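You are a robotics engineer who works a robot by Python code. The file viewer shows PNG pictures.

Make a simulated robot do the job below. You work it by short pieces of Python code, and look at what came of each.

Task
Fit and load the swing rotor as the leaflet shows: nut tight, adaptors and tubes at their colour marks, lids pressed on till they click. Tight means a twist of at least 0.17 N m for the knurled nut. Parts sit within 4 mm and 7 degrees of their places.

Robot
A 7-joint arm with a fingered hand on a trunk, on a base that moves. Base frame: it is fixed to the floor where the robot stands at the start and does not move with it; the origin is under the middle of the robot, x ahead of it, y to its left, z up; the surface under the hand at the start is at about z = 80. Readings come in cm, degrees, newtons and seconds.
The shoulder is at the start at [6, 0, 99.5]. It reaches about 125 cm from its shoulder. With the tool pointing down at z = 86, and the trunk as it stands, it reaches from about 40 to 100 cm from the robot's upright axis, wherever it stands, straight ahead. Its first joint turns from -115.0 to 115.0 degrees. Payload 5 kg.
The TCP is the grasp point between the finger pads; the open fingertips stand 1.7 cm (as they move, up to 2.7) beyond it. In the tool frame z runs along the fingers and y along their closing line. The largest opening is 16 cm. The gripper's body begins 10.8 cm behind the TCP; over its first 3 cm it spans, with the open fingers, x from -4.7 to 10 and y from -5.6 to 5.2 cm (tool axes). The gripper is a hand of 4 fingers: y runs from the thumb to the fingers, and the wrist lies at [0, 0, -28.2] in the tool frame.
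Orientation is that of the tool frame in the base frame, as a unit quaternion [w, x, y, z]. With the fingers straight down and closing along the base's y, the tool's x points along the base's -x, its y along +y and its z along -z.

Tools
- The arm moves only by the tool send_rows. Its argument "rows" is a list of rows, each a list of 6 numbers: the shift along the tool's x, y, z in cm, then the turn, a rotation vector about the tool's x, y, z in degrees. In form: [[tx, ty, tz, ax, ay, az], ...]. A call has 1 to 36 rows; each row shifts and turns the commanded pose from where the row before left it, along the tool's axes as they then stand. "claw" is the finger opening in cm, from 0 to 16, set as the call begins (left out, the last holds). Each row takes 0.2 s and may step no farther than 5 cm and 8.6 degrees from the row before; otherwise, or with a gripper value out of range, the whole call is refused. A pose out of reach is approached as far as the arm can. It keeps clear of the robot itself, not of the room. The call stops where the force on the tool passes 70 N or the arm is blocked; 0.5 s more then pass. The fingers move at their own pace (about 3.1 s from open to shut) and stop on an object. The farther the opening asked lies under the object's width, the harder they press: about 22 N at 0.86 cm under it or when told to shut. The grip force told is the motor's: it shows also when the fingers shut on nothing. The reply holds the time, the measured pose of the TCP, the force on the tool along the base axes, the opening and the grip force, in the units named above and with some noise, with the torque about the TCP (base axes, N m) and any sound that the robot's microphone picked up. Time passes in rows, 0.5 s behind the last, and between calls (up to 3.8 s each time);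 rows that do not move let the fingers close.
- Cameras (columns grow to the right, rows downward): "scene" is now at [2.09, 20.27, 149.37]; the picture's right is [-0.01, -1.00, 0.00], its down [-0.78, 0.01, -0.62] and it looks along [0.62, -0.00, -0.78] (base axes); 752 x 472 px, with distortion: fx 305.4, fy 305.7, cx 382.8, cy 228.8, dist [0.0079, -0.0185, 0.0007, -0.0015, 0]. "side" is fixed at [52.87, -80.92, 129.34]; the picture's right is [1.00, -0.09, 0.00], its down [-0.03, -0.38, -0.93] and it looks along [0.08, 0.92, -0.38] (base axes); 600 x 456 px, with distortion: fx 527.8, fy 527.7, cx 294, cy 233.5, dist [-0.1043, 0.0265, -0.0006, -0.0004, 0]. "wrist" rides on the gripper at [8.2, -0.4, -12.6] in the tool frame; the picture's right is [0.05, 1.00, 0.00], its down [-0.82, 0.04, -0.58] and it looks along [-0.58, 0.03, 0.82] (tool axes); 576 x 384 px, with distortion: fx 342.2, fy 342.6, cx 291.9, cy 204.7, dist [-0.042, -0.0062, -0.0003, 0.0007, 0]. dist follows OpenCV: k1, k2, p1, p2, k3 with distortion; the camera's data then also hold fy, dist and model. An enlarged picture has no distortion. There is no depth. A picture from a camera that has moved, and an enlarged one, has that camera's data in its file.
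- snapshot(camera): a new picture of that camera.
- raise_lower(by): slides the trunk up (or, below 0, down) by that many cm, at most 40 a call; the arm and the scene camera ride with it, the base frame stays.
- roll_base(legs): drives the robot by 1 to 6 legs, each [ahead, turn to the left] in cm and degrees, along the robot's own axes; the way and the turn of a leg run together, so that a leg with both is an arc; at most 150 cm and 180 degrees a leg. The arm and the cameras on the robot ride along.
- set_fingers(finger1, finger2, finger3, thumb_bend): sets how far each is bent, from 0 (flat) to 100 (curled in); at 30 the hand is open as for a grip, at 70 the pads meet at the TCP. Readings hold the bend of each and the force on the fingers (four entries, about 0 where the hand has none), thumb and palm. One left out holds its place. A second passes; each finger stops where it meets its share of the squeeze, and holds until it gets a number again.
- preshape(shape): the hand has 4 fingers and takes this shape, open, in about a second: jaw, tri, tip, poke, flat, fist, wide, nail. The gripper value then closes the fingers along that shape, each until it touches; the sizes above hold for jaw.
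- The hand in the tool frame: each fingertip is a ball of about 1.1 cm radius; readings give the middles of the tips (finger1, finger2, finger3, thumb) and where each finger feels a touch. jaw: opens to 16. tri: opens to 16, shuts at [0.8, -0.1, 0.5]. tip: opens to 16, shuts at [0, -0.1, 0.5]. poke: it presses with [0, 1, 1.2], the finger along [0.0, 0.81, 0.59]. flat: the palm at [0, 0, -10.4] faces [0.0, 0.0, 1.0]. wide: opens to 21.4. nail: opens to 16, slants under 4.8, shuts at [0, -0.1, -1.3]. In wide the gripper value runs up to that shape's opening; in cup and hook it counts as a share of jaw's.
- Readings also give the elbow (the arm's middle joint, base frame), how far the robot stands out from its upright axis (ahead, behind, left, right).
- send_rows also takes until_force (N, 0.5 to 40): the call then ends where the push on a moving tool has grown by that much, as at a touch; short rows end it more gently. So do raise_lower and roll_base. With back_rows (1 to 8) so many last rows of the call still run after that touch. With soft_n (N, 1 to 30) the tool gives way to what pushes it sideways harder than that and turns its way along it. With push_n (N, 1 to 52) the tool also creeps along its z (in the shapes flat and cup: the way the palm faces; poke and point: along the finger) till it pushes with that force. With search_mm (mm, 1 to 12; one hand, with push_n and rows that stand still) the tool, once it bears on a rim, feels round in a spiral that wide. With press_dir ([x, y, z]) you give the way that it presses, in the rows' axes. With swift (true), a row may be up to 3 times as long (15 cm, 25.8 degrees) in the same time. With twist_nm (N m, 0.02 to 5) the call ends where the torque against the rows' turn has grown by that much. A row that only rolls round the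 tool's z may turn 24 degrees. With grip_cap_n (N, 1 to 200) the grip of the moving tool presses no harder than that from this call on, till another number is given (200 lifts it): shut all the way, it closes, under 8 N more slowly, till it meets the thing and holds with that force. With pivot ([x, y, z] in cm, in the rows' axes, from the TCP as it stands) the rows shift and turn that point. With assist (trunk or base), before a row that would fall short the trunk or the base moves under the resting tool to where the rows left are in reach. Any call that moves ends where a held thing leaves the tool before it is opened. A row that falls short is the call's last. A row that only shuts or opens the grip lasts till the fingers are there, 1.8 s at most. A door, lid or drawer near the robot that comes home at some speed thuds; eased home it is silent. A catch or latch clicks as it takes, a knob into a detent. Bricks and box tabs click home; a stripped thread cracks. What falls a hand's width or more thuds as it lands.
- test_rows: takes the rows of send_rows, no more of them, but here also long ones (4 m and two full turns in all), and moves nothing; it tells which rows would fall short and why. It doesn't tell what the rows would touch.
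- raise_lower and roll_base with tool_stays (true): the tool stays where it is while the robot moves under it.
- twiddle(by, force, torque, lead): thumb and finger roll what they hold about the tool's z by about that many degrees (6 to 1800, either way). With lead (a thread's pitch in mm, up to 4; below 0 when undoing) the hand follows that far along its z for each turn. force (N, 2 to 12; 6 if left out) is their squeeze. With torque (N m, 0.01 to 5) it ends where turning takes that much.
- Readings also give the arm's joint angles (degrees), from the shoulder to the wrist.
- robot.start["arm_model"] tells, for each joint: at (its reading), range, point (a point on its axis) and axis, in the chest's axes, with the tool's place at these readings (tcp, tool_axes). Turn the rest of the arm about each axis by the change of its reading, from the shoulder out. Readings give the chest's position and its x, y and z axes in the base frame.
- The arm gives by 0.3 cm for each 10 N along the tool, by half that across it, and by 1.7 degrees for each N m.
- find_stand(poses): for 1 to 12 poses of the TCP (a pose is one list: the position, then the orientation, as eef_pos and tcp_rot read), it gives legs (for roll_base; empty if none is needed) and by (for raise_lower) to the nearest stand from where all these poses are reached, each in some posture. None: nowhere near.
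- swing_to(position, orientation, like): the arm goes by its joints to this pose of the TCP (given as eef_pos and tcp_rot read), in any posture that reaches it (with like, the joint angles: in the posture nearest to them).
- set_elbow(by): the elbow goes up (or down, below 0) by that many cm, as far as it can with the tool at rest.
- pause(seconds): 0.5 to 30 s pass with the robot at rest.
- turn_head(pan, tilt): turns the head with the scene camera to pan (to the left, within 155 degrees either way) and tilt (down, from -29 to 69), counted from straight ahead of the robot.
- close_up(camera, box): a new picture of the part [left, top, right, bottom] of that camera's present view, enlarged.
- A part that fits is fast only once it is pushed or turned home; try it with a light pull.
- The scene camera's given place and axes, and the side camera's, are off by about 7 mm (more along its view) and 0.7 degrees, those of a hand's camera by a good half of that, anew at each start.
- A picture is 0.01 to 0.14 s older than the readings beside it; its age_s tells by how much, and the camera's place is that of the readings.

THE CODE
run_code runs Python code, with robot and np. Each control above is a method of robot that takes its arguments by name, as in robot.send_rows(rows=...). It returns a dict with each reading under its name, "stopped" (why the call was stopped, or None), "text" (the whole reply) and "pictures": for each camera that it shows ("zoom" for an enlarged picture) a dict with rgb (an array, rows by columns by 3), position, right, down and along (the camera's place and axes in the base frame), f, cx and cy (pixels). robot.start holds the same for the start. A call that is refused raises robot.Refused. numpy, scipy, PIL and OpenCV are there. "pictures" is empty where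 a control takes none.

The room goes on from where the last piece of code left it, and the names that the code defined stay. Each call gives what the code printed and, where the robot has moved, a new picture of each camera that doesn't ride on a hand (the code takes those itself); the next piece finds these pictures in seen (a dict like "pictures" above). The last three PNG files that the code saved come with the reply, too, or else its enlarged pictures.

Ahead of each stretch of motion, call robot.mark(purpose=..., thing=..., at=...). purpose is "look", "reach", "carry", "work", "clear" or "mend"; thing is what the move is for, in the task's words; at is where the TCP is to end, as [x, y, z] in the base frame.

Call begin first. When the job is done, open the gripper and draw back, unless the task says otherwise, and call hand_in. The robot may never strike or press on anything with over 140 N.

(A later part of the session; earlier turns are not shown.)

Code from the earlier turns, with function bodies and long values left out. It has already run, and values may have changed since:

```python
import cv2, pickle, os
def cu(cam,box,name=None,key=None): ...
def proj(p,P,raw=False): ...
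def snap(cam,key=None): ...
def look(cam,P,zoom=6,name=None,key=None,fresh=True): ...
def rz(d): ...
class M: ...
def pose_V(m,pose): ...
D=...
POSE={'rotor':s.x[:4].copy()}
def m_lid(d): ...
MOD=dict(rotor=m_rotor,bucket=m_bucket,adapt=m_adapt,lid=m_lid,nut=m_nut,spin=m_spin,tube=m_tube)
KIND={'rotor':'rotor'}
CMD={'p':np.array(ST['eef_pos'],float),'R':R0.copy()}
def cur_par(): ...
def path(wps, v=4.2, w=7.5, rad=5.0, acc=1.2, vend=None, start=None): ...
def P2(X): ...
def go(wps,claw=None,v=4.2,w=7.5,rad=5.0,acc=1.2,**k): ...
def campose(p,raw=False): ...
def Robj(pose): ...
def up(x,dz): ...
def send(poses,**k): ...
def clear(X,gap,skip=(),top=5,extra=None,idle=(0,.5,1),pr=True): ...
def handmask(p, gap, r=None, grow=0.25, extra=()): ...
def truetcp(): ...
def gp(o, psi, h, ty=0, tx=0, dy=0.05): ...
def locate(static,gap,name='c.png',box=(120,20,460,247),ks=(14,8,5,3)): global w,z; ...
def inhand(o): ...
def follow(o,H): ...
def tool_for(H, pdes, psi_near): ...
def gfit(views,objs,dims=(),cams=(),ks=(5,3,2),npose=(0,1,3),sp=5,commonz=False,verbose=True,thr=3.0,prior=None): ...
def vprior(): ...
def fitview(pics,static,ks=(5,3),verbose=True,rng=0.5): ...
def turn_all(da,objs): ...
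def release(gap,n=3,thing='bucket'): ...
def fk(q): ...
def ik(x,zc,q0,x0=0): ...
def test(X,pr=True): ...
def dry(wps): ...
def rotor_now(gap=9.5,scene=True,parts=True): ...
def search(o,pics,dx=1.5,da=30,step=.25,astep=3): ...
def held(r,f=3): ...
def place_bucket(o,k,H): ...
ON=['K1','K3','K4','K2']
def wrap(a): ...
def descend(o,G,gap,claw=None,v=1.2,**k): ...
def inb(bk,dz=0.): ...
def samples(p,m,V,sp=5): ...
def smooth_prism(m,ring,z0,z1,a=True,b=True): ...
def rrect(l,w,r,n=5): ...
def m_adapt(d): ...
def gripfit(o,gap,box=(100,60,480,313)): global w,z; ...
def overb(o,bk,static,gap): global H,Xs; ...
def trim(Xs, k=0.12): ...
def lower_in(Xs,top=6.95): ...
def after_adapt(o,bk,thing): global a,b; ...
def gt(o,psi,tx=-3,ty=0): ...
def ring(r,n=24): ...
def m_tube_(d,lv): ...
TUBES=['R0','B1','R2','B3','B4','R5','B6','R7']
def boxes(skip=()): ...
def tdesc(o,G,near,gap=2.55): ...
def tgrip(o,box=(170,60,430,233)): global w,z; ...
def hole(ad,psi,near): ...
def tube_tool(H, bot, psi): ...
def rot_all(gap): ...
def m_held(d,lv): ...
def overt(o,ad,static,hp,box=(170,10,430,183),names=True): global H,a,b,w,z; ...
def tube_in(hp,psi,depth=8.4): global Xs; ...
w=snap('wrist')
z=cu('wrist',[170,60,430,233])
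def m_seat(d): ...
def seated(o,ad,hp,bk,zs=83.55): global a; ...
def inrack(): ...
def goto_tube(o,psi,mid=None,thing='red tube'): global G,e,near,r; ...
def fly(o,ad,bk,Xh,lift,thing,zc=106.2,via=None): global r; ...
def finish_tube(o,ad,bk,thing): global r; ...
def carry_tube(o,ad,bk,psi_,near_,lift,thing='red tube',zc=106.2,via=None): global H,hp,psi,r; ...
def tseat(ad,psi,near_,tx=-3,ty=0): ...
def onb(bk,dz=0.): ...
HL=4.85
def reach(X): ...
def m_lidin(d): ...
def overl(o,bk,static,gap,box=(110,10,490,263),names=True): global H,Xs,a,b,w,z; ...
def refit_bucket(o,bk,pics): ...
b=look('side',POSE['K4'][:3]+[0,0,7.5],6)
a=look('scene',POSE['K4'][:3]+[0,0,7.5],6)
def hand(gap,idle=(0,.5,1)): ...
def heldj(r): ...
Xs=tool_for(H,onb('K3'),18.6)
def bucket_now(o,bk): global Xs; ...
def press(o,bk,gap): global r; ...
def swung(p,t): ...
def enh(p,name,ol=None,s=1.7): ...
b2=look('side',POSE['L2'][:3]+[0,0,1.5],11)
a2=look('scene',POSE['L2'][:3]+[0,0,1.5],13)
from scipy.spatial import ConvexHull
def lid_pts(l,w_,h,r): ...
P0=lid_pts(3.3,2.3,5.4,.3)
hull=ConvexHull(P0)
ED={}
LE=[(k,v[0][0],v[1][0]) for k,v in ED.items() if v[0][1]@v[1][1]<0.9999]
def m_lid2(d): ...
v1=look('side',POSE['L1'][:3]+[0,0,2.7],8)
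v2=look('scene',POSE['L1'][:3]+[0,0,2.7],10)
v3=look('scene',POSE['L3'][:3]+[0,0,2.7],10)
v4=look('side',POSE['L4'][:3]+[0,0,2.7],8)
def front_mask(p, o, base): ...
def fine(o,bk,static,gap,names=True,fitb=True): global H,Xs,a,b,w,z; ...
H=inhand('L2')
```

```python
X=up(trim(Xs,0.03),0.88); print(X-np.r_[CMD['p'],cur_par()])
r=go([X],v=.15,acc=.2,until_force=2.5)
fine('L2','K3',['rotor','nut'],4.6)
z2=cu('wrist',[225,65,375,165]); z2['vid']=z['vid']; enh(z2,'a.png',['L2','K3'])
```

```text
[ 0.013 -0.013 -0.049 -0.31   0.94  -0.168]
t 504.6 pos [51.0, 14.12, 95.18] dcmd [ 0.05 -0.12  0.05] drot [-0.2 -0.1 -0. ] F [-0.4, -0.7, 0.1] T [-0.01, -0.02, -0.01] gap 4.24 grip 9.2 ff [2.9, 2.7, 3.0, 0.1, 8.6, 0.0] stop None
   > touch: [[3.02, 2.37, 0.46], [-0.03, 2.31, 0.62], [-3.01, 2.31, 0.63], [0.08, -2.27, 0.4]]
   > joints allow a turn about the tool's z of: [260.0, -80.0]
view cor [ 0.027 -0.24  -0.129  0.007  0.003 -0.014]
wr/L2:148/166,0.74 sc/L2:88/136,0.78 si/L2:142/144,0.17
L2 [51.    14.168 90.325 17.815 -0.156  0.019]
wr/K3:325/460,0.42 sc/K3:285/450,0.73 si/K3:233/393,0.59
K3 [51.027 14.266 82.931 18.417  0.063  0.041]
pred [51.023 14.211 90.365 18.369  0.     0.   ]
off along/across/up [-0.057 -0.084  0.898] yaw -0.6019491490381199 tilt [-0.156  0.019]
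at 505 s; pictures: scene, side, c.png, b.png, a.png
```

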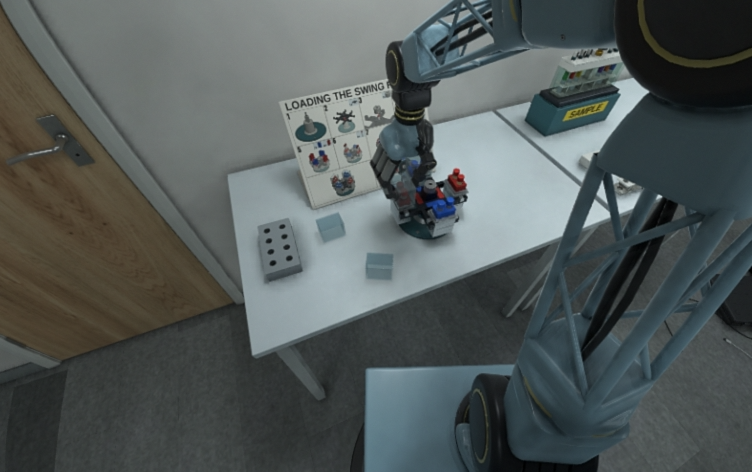

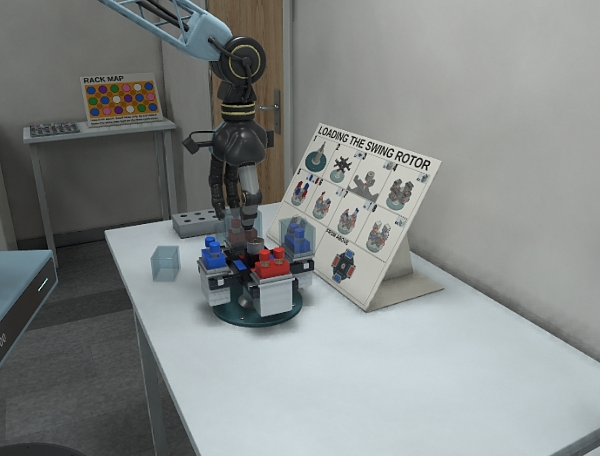

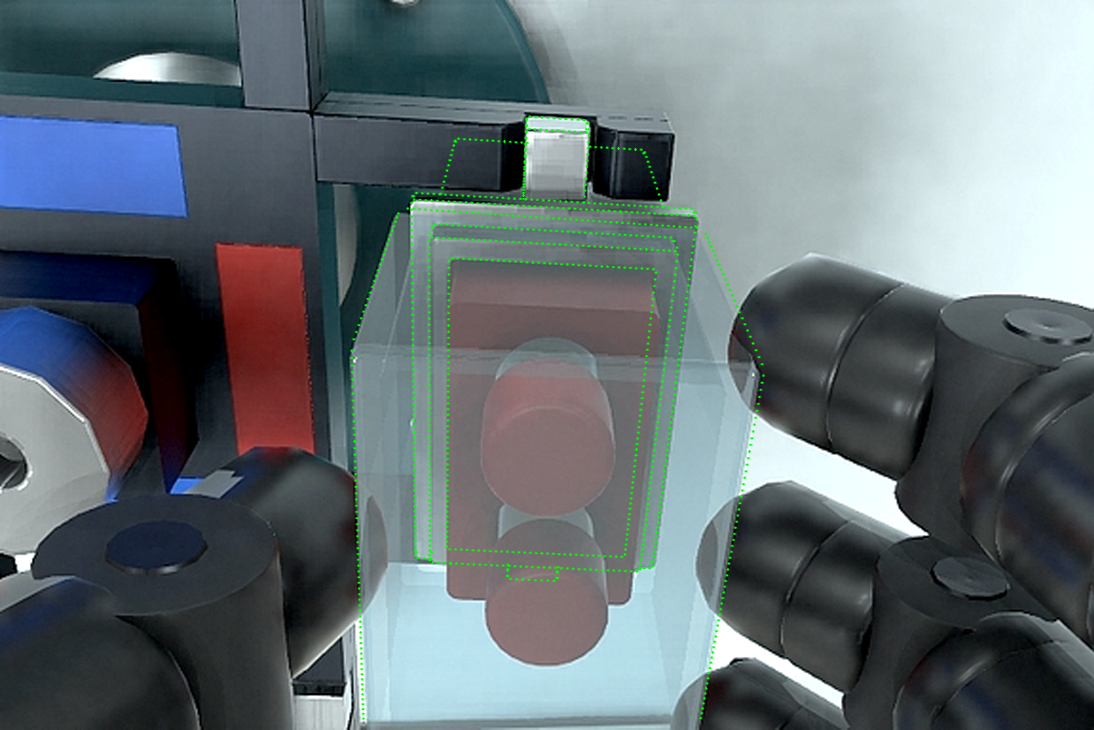

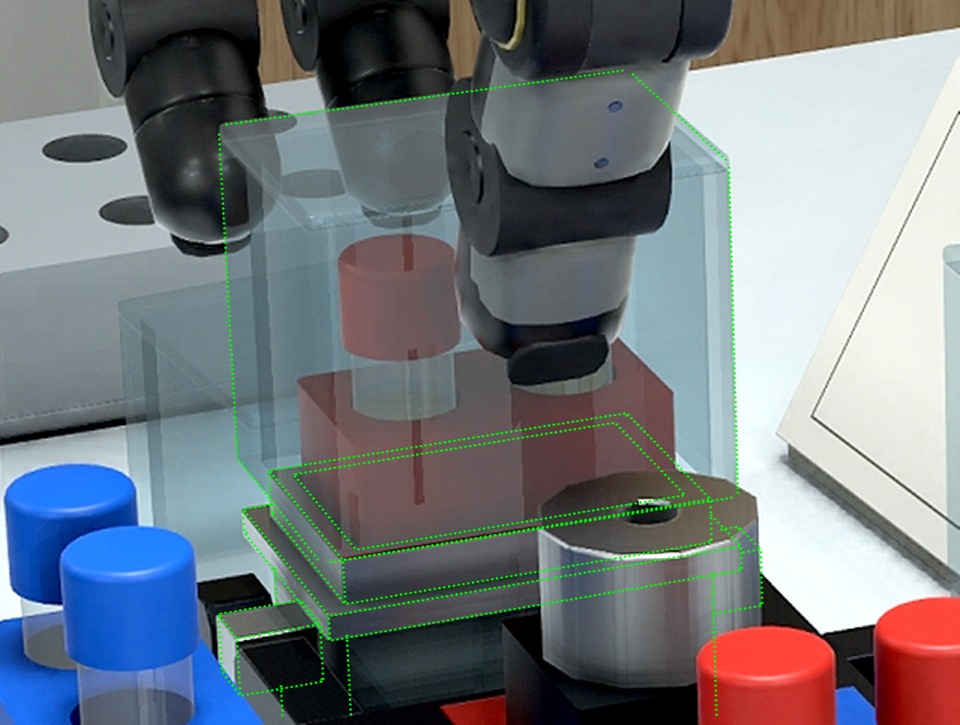

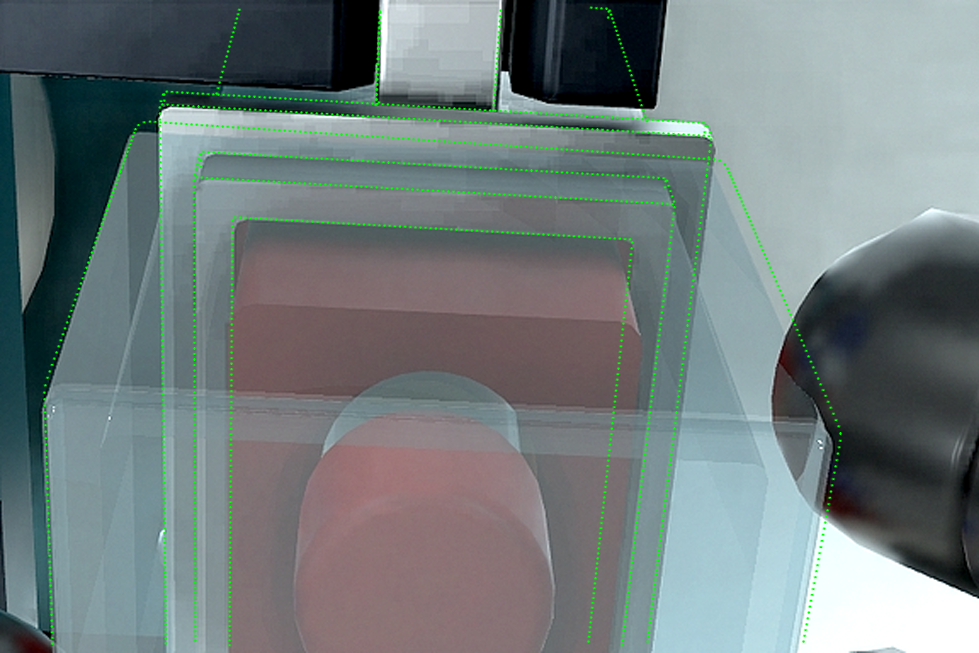

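```python
D['l_w']=2.265; D['l_l']=3.265; D['l_h']=5.39
POSE['L2'][:2]+=rz(18.4)[:2,:2]@[0.04,-0.04]; H=inhand('L2')
fine('L2','K3',['rotor','nut'],4.6,names=False)
z2=cu('wrist',[225,65,375,165]); z2['vid']=z['vid']; enh(z2,'a.png',['L2','K3']); enh(z,'c.png',['L2'],1.9); enh(b,'b.png',['L2'],1.6)
RIM=D['b_h']-D['b_f1']
def lidpose(bk,dx,dy,h,al=0,be=0):
    # lid's bottom middle at (dx,dy) in the bucket's axes, h over the rim; al lowers its +y wall, be its +x wall
    p=onb(bk,RIM+h); R=rz(p[3]); p[:3]+=R@[dx,dy,0]; p[4:6]=(R@[-al,be,0])[:2]; return p
q=lidpose('K3',.2,.2,.05,4.5,3); Rq_=Robj(q)
print([(sx,sy,round((q[:3]+Rq_@[sx*2.96,sy*1.96,0])[2]-(POSE['K3'][2]+D['b_h']),2)) for sx in(1,-1) for sy in(1,-1)])
```

```text
view cor [ 0.028 -0.24  -0.129  0.006 -0.    -0.012]
wr/L2:157/166,0.50 sc/L2:116/133,0.73 si/L2:134/142,0.21
L2 [51.003 14.145 90.316 19.028 -0.508  0.1  ]
wr/K3:327/460,0.41 sc/K3:280/451,0.70 si/K3:239/395,0.61
K3 [51.028 14.267 82.931 18.43   0.063  0.041]
pred [51.05  14.142 90.325 17.815 -0.156  0.019]
off along/across/up [-0.063 -0.107  0.889] yaw 0.5983070180844265 tilt [-0.508  0.1  ]
[(1, 1, np.float64(-0.26)), (1, -1, np.float64(0.05)), (-1, 1, np.float64(0.05)), (-1, -1, np.float64(0.36))]
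at 505 s; pictures: a.png, c.png, b.png
```

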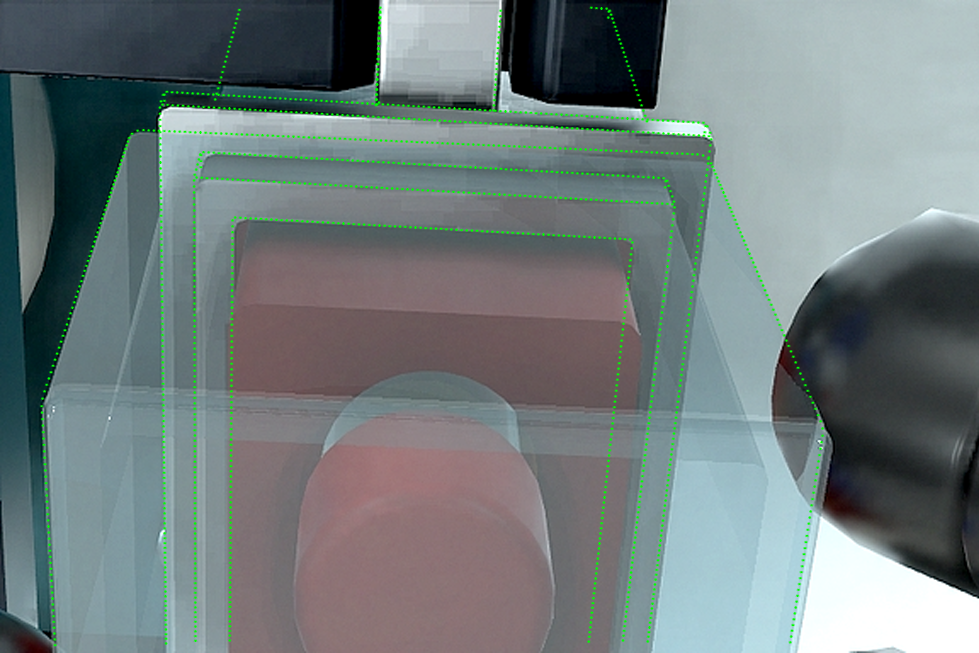

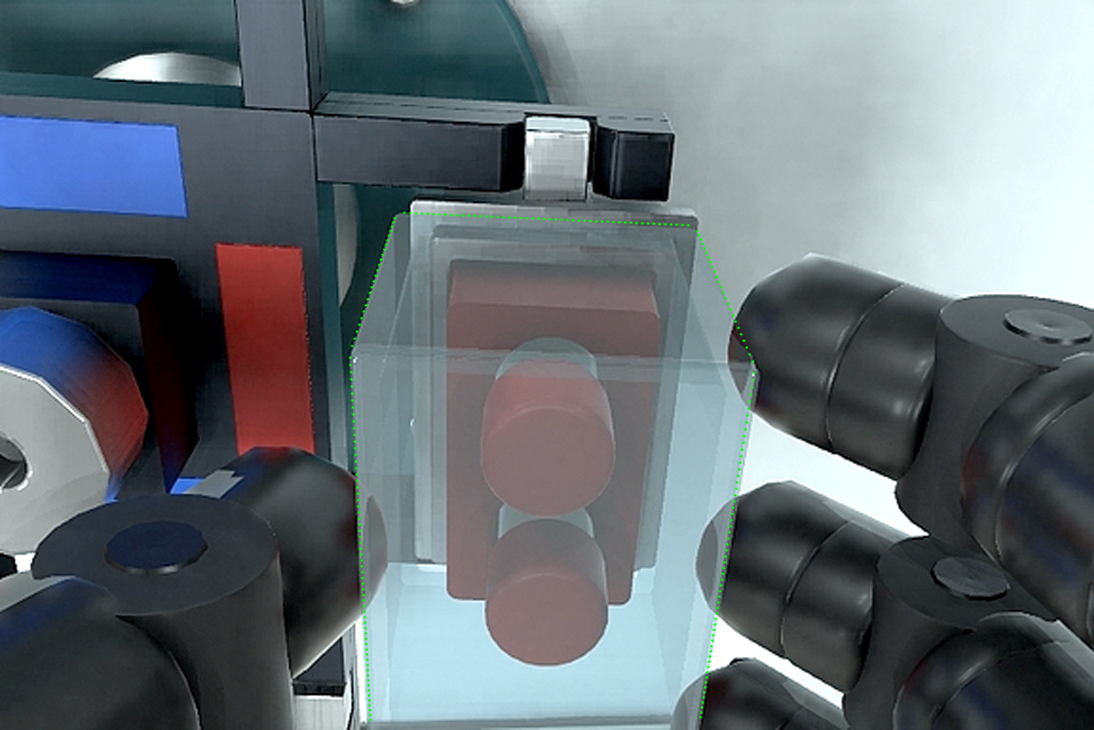

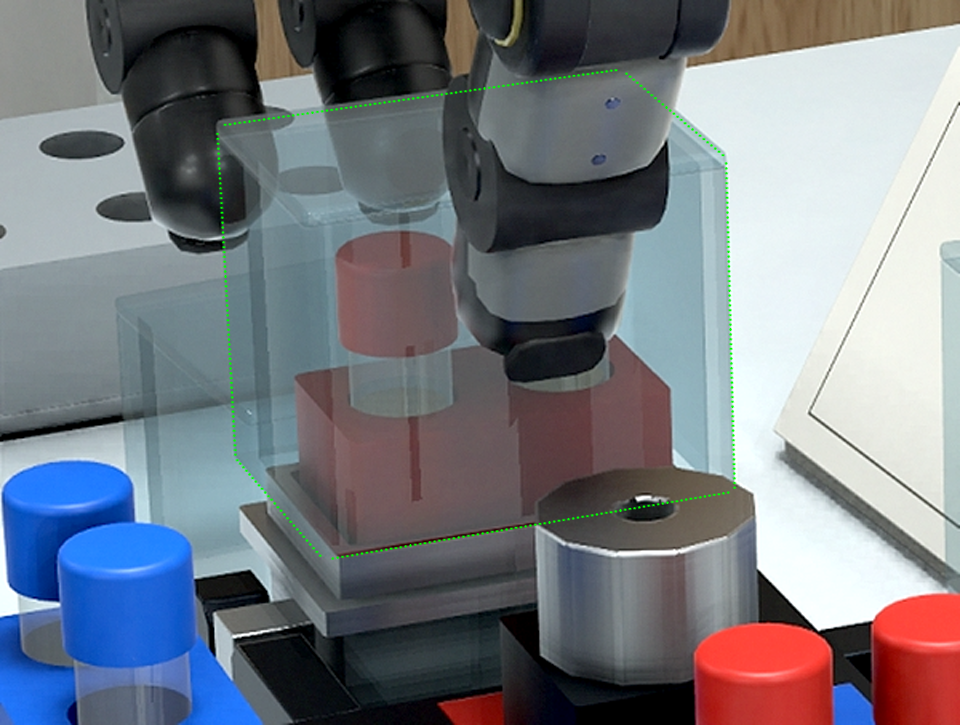

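```python
POSE['L2'][3]=18.4; POSE['L2'][4:6]=[-.3,.05]; H=inhand('L2')
def LT(bk,*p): return tool_for(H,lidpose(bk,*p),CMD['psi'])
W1=[LT('K3',.17,.17,.2,0.8,0.5),LT('K3',.2,.2,.04,4.5,3)]
print(np.round(np.array(W1)-np.r_[CMD['p'],cur_par()],2))
if dry(W1):
    r=go(W1,v=.25,w=1.8,acc=.3,rad=.05,until_force=3)
    fine('L2','K3',['rotor','nut'],4.6)
```

```text
[[ 0.15  0.39  0.02  0.02  0.53  0.36]
 [ 0.27  0.79 -0.16 -0.02  4.23  2.86]]
every row is in reach
t 506.0 pos [51.24, 15.05, 95.08] dcmd [0.01 0.09 0.05] drot [-0.2  0.1  0.1] F [-0.3, -0.2, -0.6] T [-0.04, 0.0, 0.0] gap 4.24 grip 8.6 ff [2.9, 2.8, 3.1, 0.0, 8.8, 0.0] stop None
   > touch: [[3.06, 2.33, 0.6], [-0.01, 2.29, 0.57], [-3.01, 2.28, 0.67], [-0.04, -2.31, 0.39]]
   > joints allow a turn about the tool's z of: [260.0, -90.0]
view cor [ 0.084 -0.015 -0.066 -0.017  0.03  -0.058]
wr/L2:163/165,0.32 sc/L2:118/139,0.65 si/L2:137/140,0.32
L2 [51.224 14.631 90.232 18.574 -5.644  1.65 ]
wr/K3:358/558,0.48 sc/K3:288/459,0.61 si/K3:243/393,0.64
K3 [51.022 14.278 82.931 18.522  0.063  0.041]
pred [51.218 14.662 90.188 18.43  -5.218  1.423]
off along/across/up [0.304 0.271 0.805] yaw 0.05172920083722943 tilt [-5.644  1.65 ]
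at 506 s; pictures: scene, side, c.png, b.png, a.png
```

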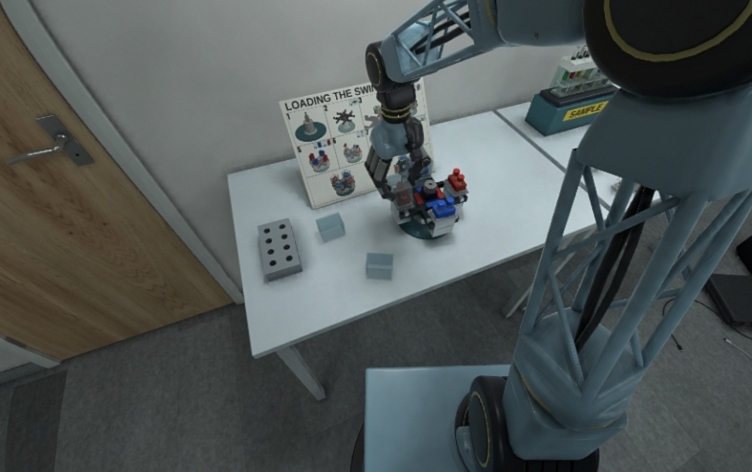

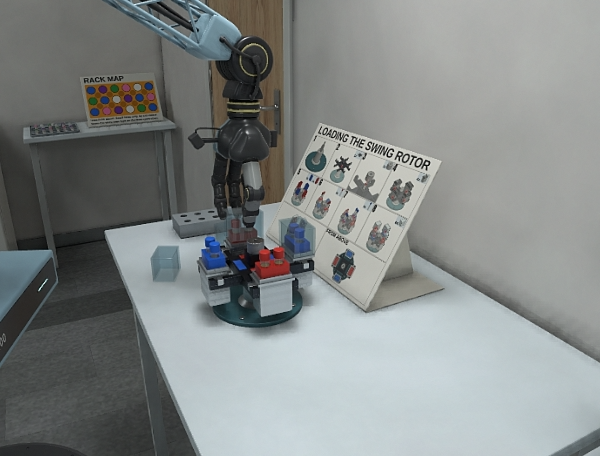

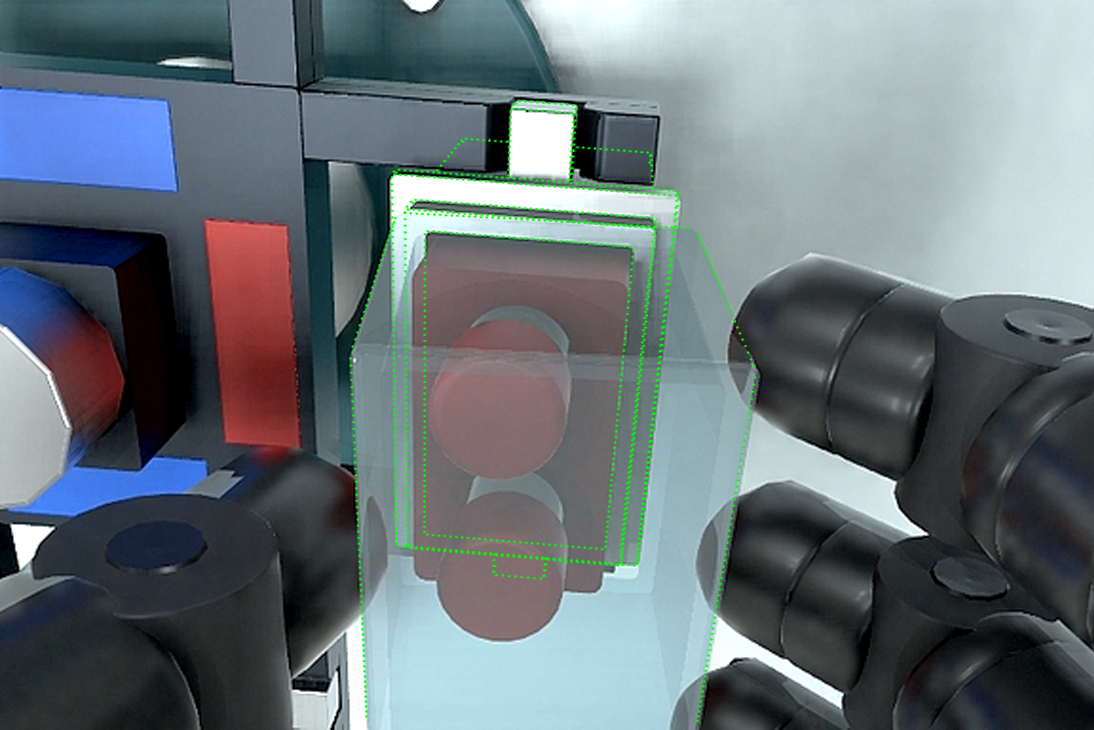

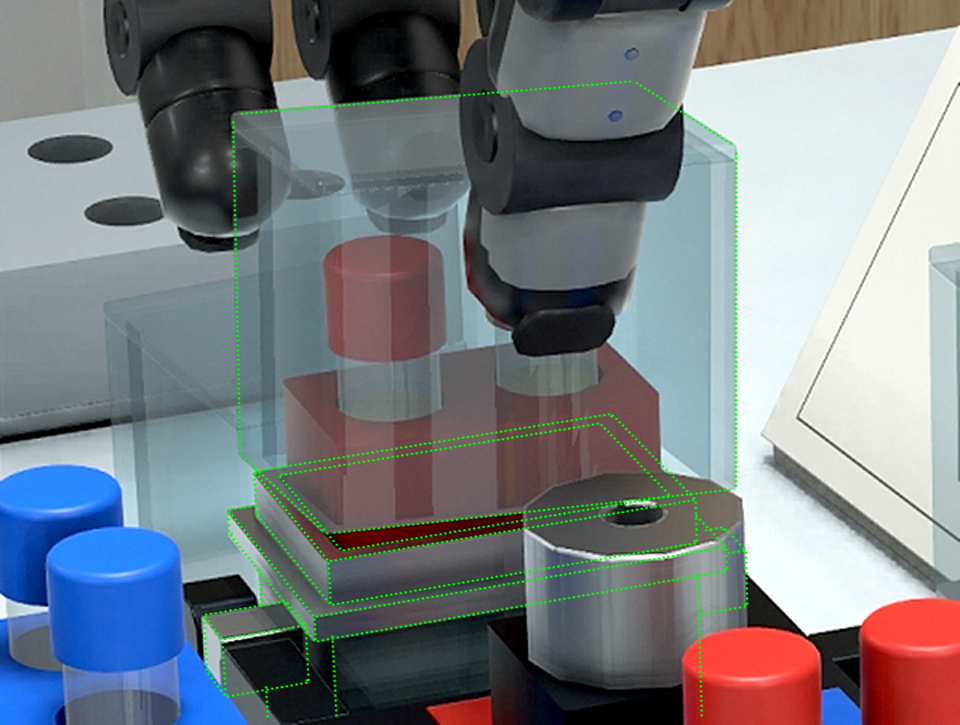

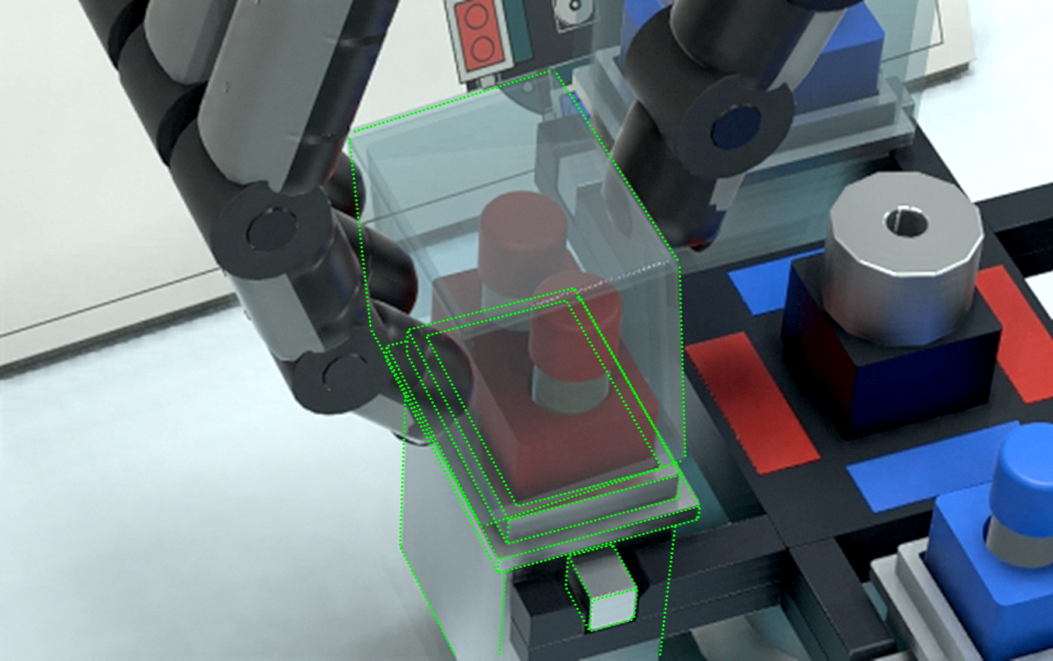

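```python
def slide_home(bk,sx=1,sy=1,al=4.5,be=3,k=0.1):
    global r
    W2=[LT(bk,-k*sx,-k*sy,.02,al*sy,be*sx),LT(bk,-k*sx,-k*sy,-.32,.4*al*sy,.4*be*sx),LT(bk,-.05*sx,0,-.5,0,0),LT(bk,-.05*sx,0,-RIM-.25,0,0)]
    robot.mark(purpose='work',thing='lid',at=[float(v) for v in W2[-1][:3]])
    r=go(W2,v=.18,w=1.2,acc=.3,rad=.05,until_force=6)
    return 'snap' in r['text']
snapped=slide_home('K3'); print(snapped)
fine('L2','K3',['rotor','nut'],4.6)
```

```text
t 509.0 pos [50.9, 14.16, 94.28] dcmd [-0.01 -0.09 -0.11] drot [-0.2  0.   0.1] F [-0.1, -0.1, 1.5] T [0.03, 0.03, 0.01] gap 4.27 grip 9.4 ff [3.1, 2.0, 3.7, 0.1, 8.7, 0.1] stop stopped in row 11: the force on the tool changed by as much as was asked; the commanded pose now lies on the row's line, as far along as the tool got
   > touch: [[2.98, 2.31, 0.66], [-0.03, 2.33, 0.64], [-3.04, 2.29, 0.55], [-0.06, -2.32, 0.43]]
   > joints allow a turn about the tool's z of: [270.0, -80.0]
   > heard: snap
   > stopped in row 11: the force on the tool changed by as much as was asked; the commanded pose now lies on the row's line, as far along as the tool got
True
view cor [ 0.123 -0.2    0.027  0.012 -0.007  0.048]
wr/L2:161/164,0.49 sc/L2:111/132,0.32 si/L2:134/135,0.32
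L2 [50.958 14.288 89.449 19.339  0.127  0.145]
wr/K3:315/475,0.39 sc/K3:264/441,0.59 si/K3:224/393,0.55
K3 [50.988 14.27  82.931 18.502  0.063  0.041]
pred [50.963 14.236 89.421 18.522 -0.    -0.   ]
off along/across/up [-0.022  0.027  0.022] yaw 0.8370135883769052 tilt [0.127 0.145]
at 509 s; pictures: scene, side, c.png, b.png, a.png
```

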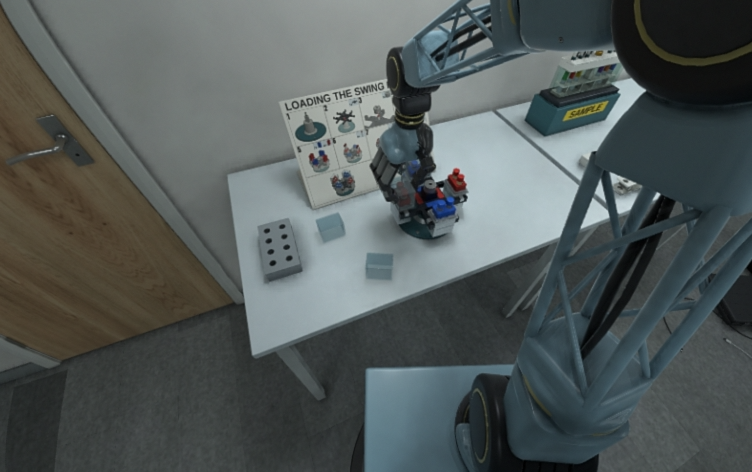

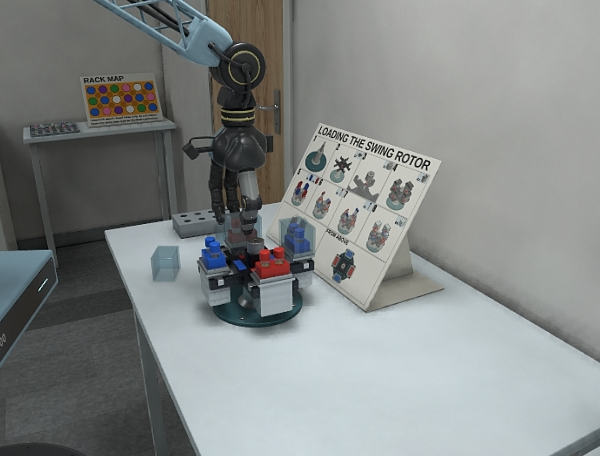

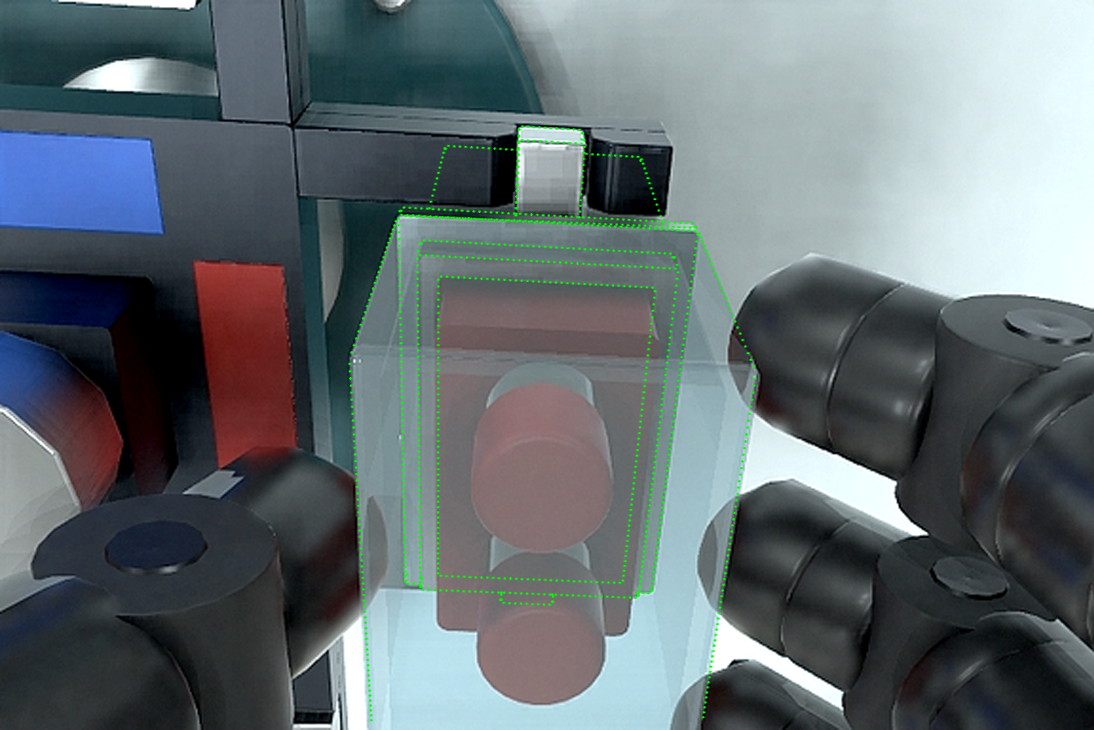

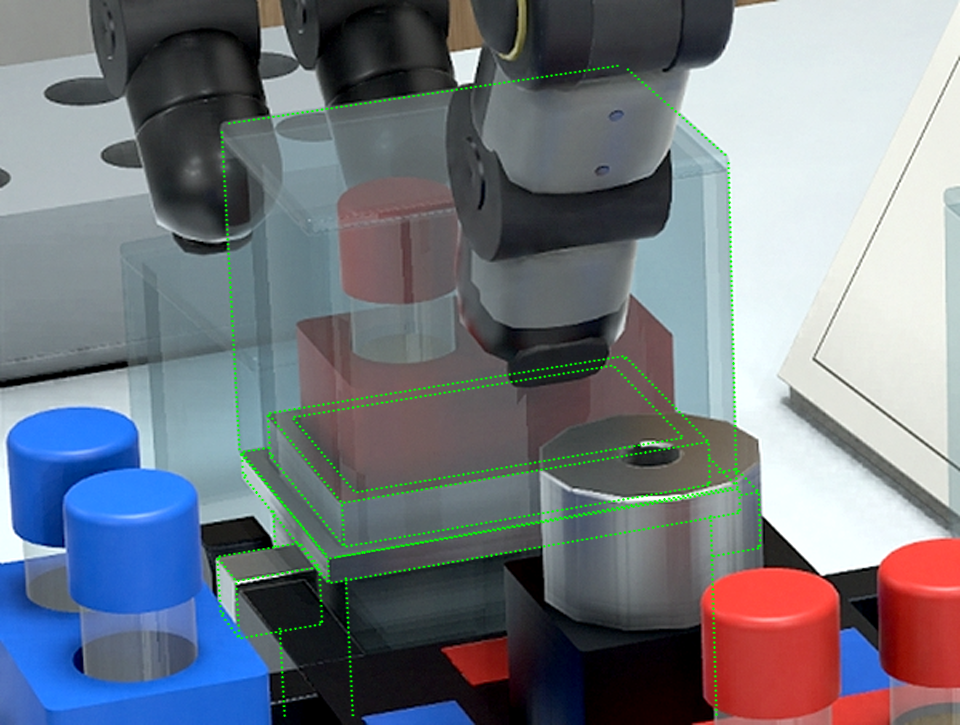

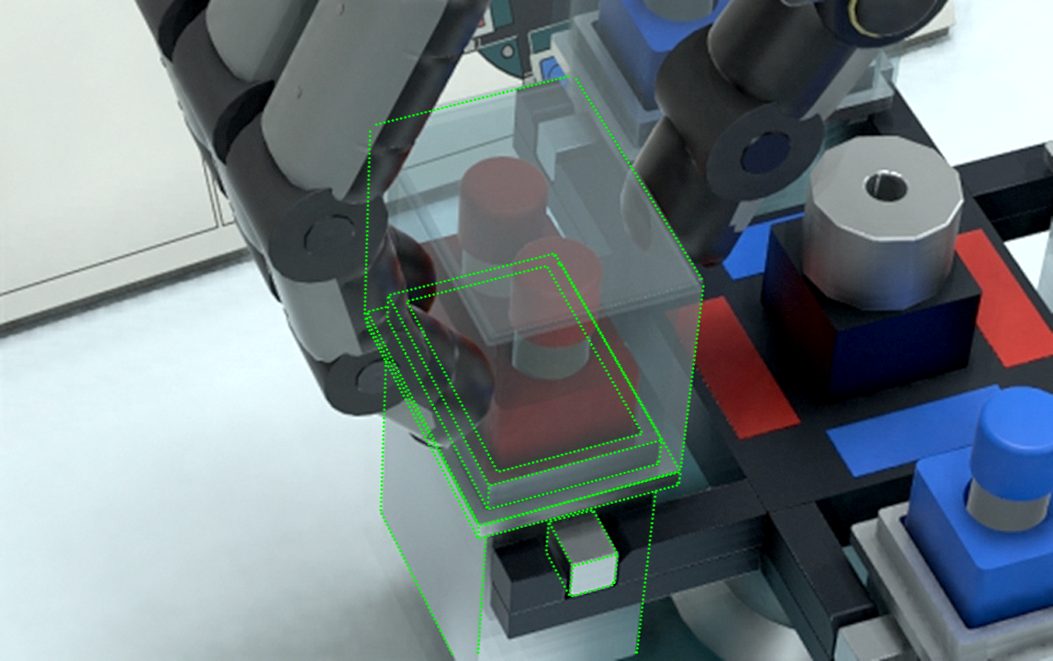

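```python
def pull_check(o,bk,gap):
    global r,a,b
    c=np.r_[CMD['p'],cur_par()]
    robot.mark(purpose='work',thing='lid',at=[float(v) for v in up(c,0.3)[:3]])
    r=send(P2(np.array([up(c,.15),up(c,.3),up(c,.3),up(c,.3)])))
    F=r.get('mean force',r['ft_force'])[2]
    if F>-1.6: print('pull only',F); return False
    r=go([up(c,-0.1)],v=.2,acc=.3,until_force=5)
    r=release(gap,n=2,thing='lid')
    rotor_now(gap); POSE[o]=onb(bk); ON.append(o)
    b=look('side',POSE[bk][:3]+[0,0,7.5],6); a=look('scene',POSE[bk][:3]+[0,0,7.5],6)
    for p_ in(a,b): handmask(p_,gap)
    gfit([(b,[o,bk]),(a,[o,bk])],[o,bk],ks=(4,3,2),npose=(0,1,2,3))
    enh(b,'b.png',[o,bk],1.6); enh(a,'a.png',[o,bk],1.3); return True
ok=pull_check('L2','K3',5.7)
G=gp('L3',POSE['L3'][3],HL,0,-1.5,dy=.08); print(G); clear(G,5.8,skip=['L3'])
c=np.r_[CMD['p'],cur_par()]
wps=[up(c,5),np.r_[G[:2]+[0,-2],97.5,G[3]+8,G[4:]],up(G,3.6)]
X=path(wps,rad=[3,5]); print(len(X)); ok2=test(np.r_[X,[G]]); c1=clear(X[2:],5.8)
```

```text
t 509.8 pos [50.97, 14.05, 94.37] dcmd [ 0.08 -0.18 -0.18] drot [-0.2  0.   0.2] F [-0.7, 0.9, -3.2] T [0.08, 0.08, 0.03] gap 4.24 grip 9.3 ff [2.9, 1.9, 3.7, 0.1, 7.5, 0.0] stop None
   > mean force: [-0.4, 1.13, -3.29]
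   > touch: [[3.06, 2.29, 0.62], [-0.06, 2.29, 0.62], [-2.97, 2.3, 0.61], [0.03, -2.29, 0.32]]
   > joints allow a turn about the tool's z of: [270.0, -80.0]
t 510.8 pos [51.04, 14.12, 94.24] dcmd [ 0.15 -0.11  0.09] drot [-0.2 -0.1  0.2] F [-0.9, 1.0, 3.4] T [-0.01, 0.07, 0.01] gap 4.24 grip 8.9 ff [2.8, 2.0, 3.6, 0.0, 8.1, 0.0] stop None
   > touch: [[2.97, 2.32, 0.64], [0.02, 2.3, 0.6], [-2.95, 2.28, 0.64], [0.04, -2.36, 0.36]]
   > joints allow a turn about the tool's z of: [270.0, -80.0]
t 512.4 pos [50.88, 14.26, 94.17] dcmd [-0.01  0.03  0.02] drot [-0.2 -0.1  0.2] F [-0.6, 0.1, -0.5] T [0.01, 0.0, -0.02] gap 5.7 grip 0.1 ff [0.1, 0.0, 0.0, 0.1, 0.0, 0.1] stop None
   > mean force: [-0.39, 0.08, 1.2]
   > joints allow a turn about the tool's z of: [270.0, -80.0]
si/rotor:642/982,0.58 sc/rotor:690/1145,0.49
rotor [53.424  6.652 86.746 18.556 -0.028  0.032]
si/L2:81/98,0.13 si/K3:235/471,0.36 sc/L2:57/68,0.32 sc/K3:205/311,0.56
L2 [50.945 14.286 89.452 20.067  0.     0.   ]
K3 [50.955 14.249 82.93  18.588  0.063  0.041]
[ 47.497  33.483  84.758 -66.328  -1.5     0.   ]
[(2.78, 'table', 'tnail', 0), (5.39, 'rack', 'ftip', 0), (5.99, 'leaflet', 'f2', 0), (6.88, 'foot', 'fnail', 0), (7.73, 'L1', 'th', 0)]
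17
every row is in reach
[(1.69, 'L2', 'tnail', 3), (1.86, 'L3', 'ttip', 14), (2.39, 'R2', 'tnail', 3), (2.89, 'R5', 'tnail', 2), (4.62, 'nut', 'tnail', 0)]
at 512 s; pictures: scene, side, b.png, a.png
```

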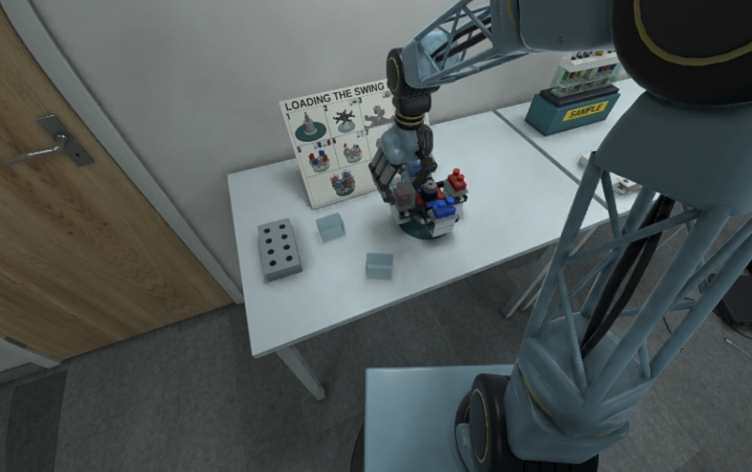

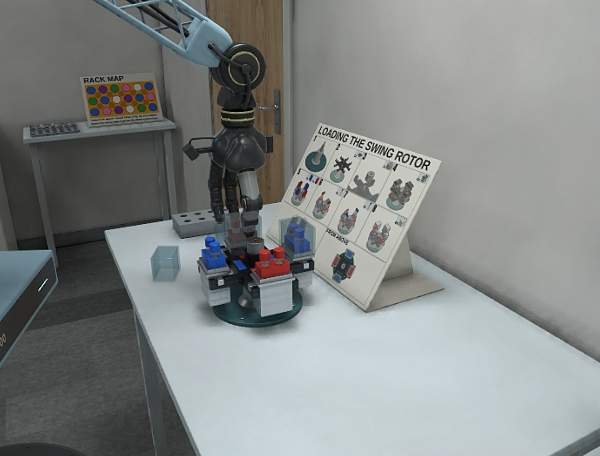

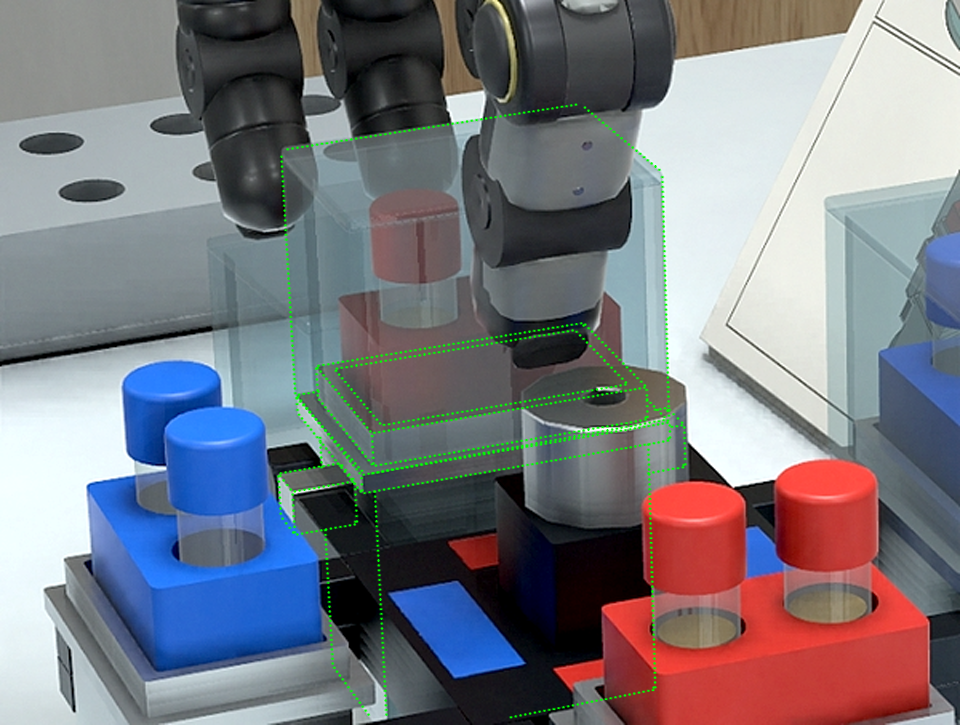

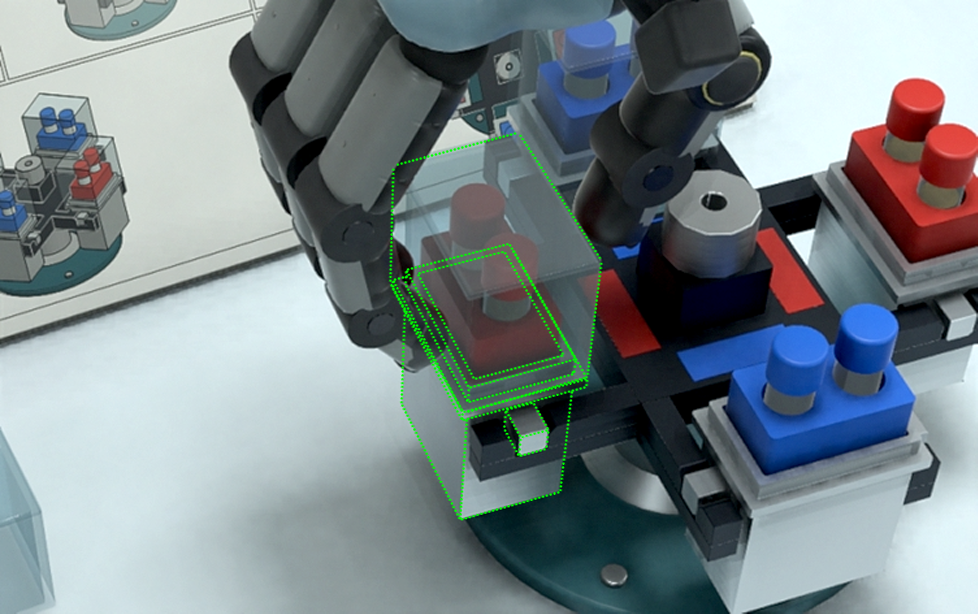

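```python
wps=[up(c,5.6),np.r_[G[:2]+[0,-2],98,G[3]+8,G[4:]],up(G,3.6)]
if ok and dry(wps+[G]):
    robot.mark(purpose='reach',thing='lid',at=[float(v) for v in G[:3]])
    r=go(wps,rad=[3,5])
    locate(['L3'],5.7,box=(100,20,480,273),name='a.png')
    if np.linalg.norm(CMD['p'][:2]-G[:2])<0.6: r,e=descend('L3',trim(G),5.7,v=1.0)
```

```text
every row is in reach
t 516.5 pos [47.51, 33.39, 88.26] dcmd [ 0.01 -0.09 -0.1 ] drot [ 0.3 -0.   0.2] F [0.7, 0.1, -0.2] T [-0.04, -0.01, -0.04] gap 5.71 grip 0.0 ff [0.0, 0.0, 0.0, 0.0, 0.0, 0.0] stop None
   > joints allow a turn about the tool's z of: [60.0, -240.0]
wr/L3:84/84,0.16 wr/L3:126/126,0.12
view cor [-0.046 -0.24  -0.079  0.022 -0.002 -0.005]
true [47.443 33.45  88.183] cmd [47.497 33.483 88.358] read [47.51, 33.39, 88.26] rot err [ 0.164 -0.295  0.148]
t 518.4 pos [47.62, 33.41, 84.97] dcmd [ 0.15 -0.06  0.21] drot [ 0.3 -0.   0.2] F [0.2, -1.0, 0.8] T [0.01, 0.0, -0.02] gap 5.71 grip 0.0 ff [0.0, 0.0, 0.0, 0.0, 0.1, 0.1] stop None
   > joints allow a turn about the tool's z of: [50.0, -240.0]
wr/L3:101/101,0.16 wr/L3:150/150,0.16
view cor [-0.1   -0.3    0.064  0.02  -0.007 -0.006]
true [47.482 33.539 84.755] cmd [47.47  33.466 84.758] read [47.62, 33.41, 84.97] rot err [ 0.178 -0.263  0.116]
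err lateral/along/up [ 0.062  0.04  -0.004]
at 518 s; pictures: scene, side, a.png, c.png
```

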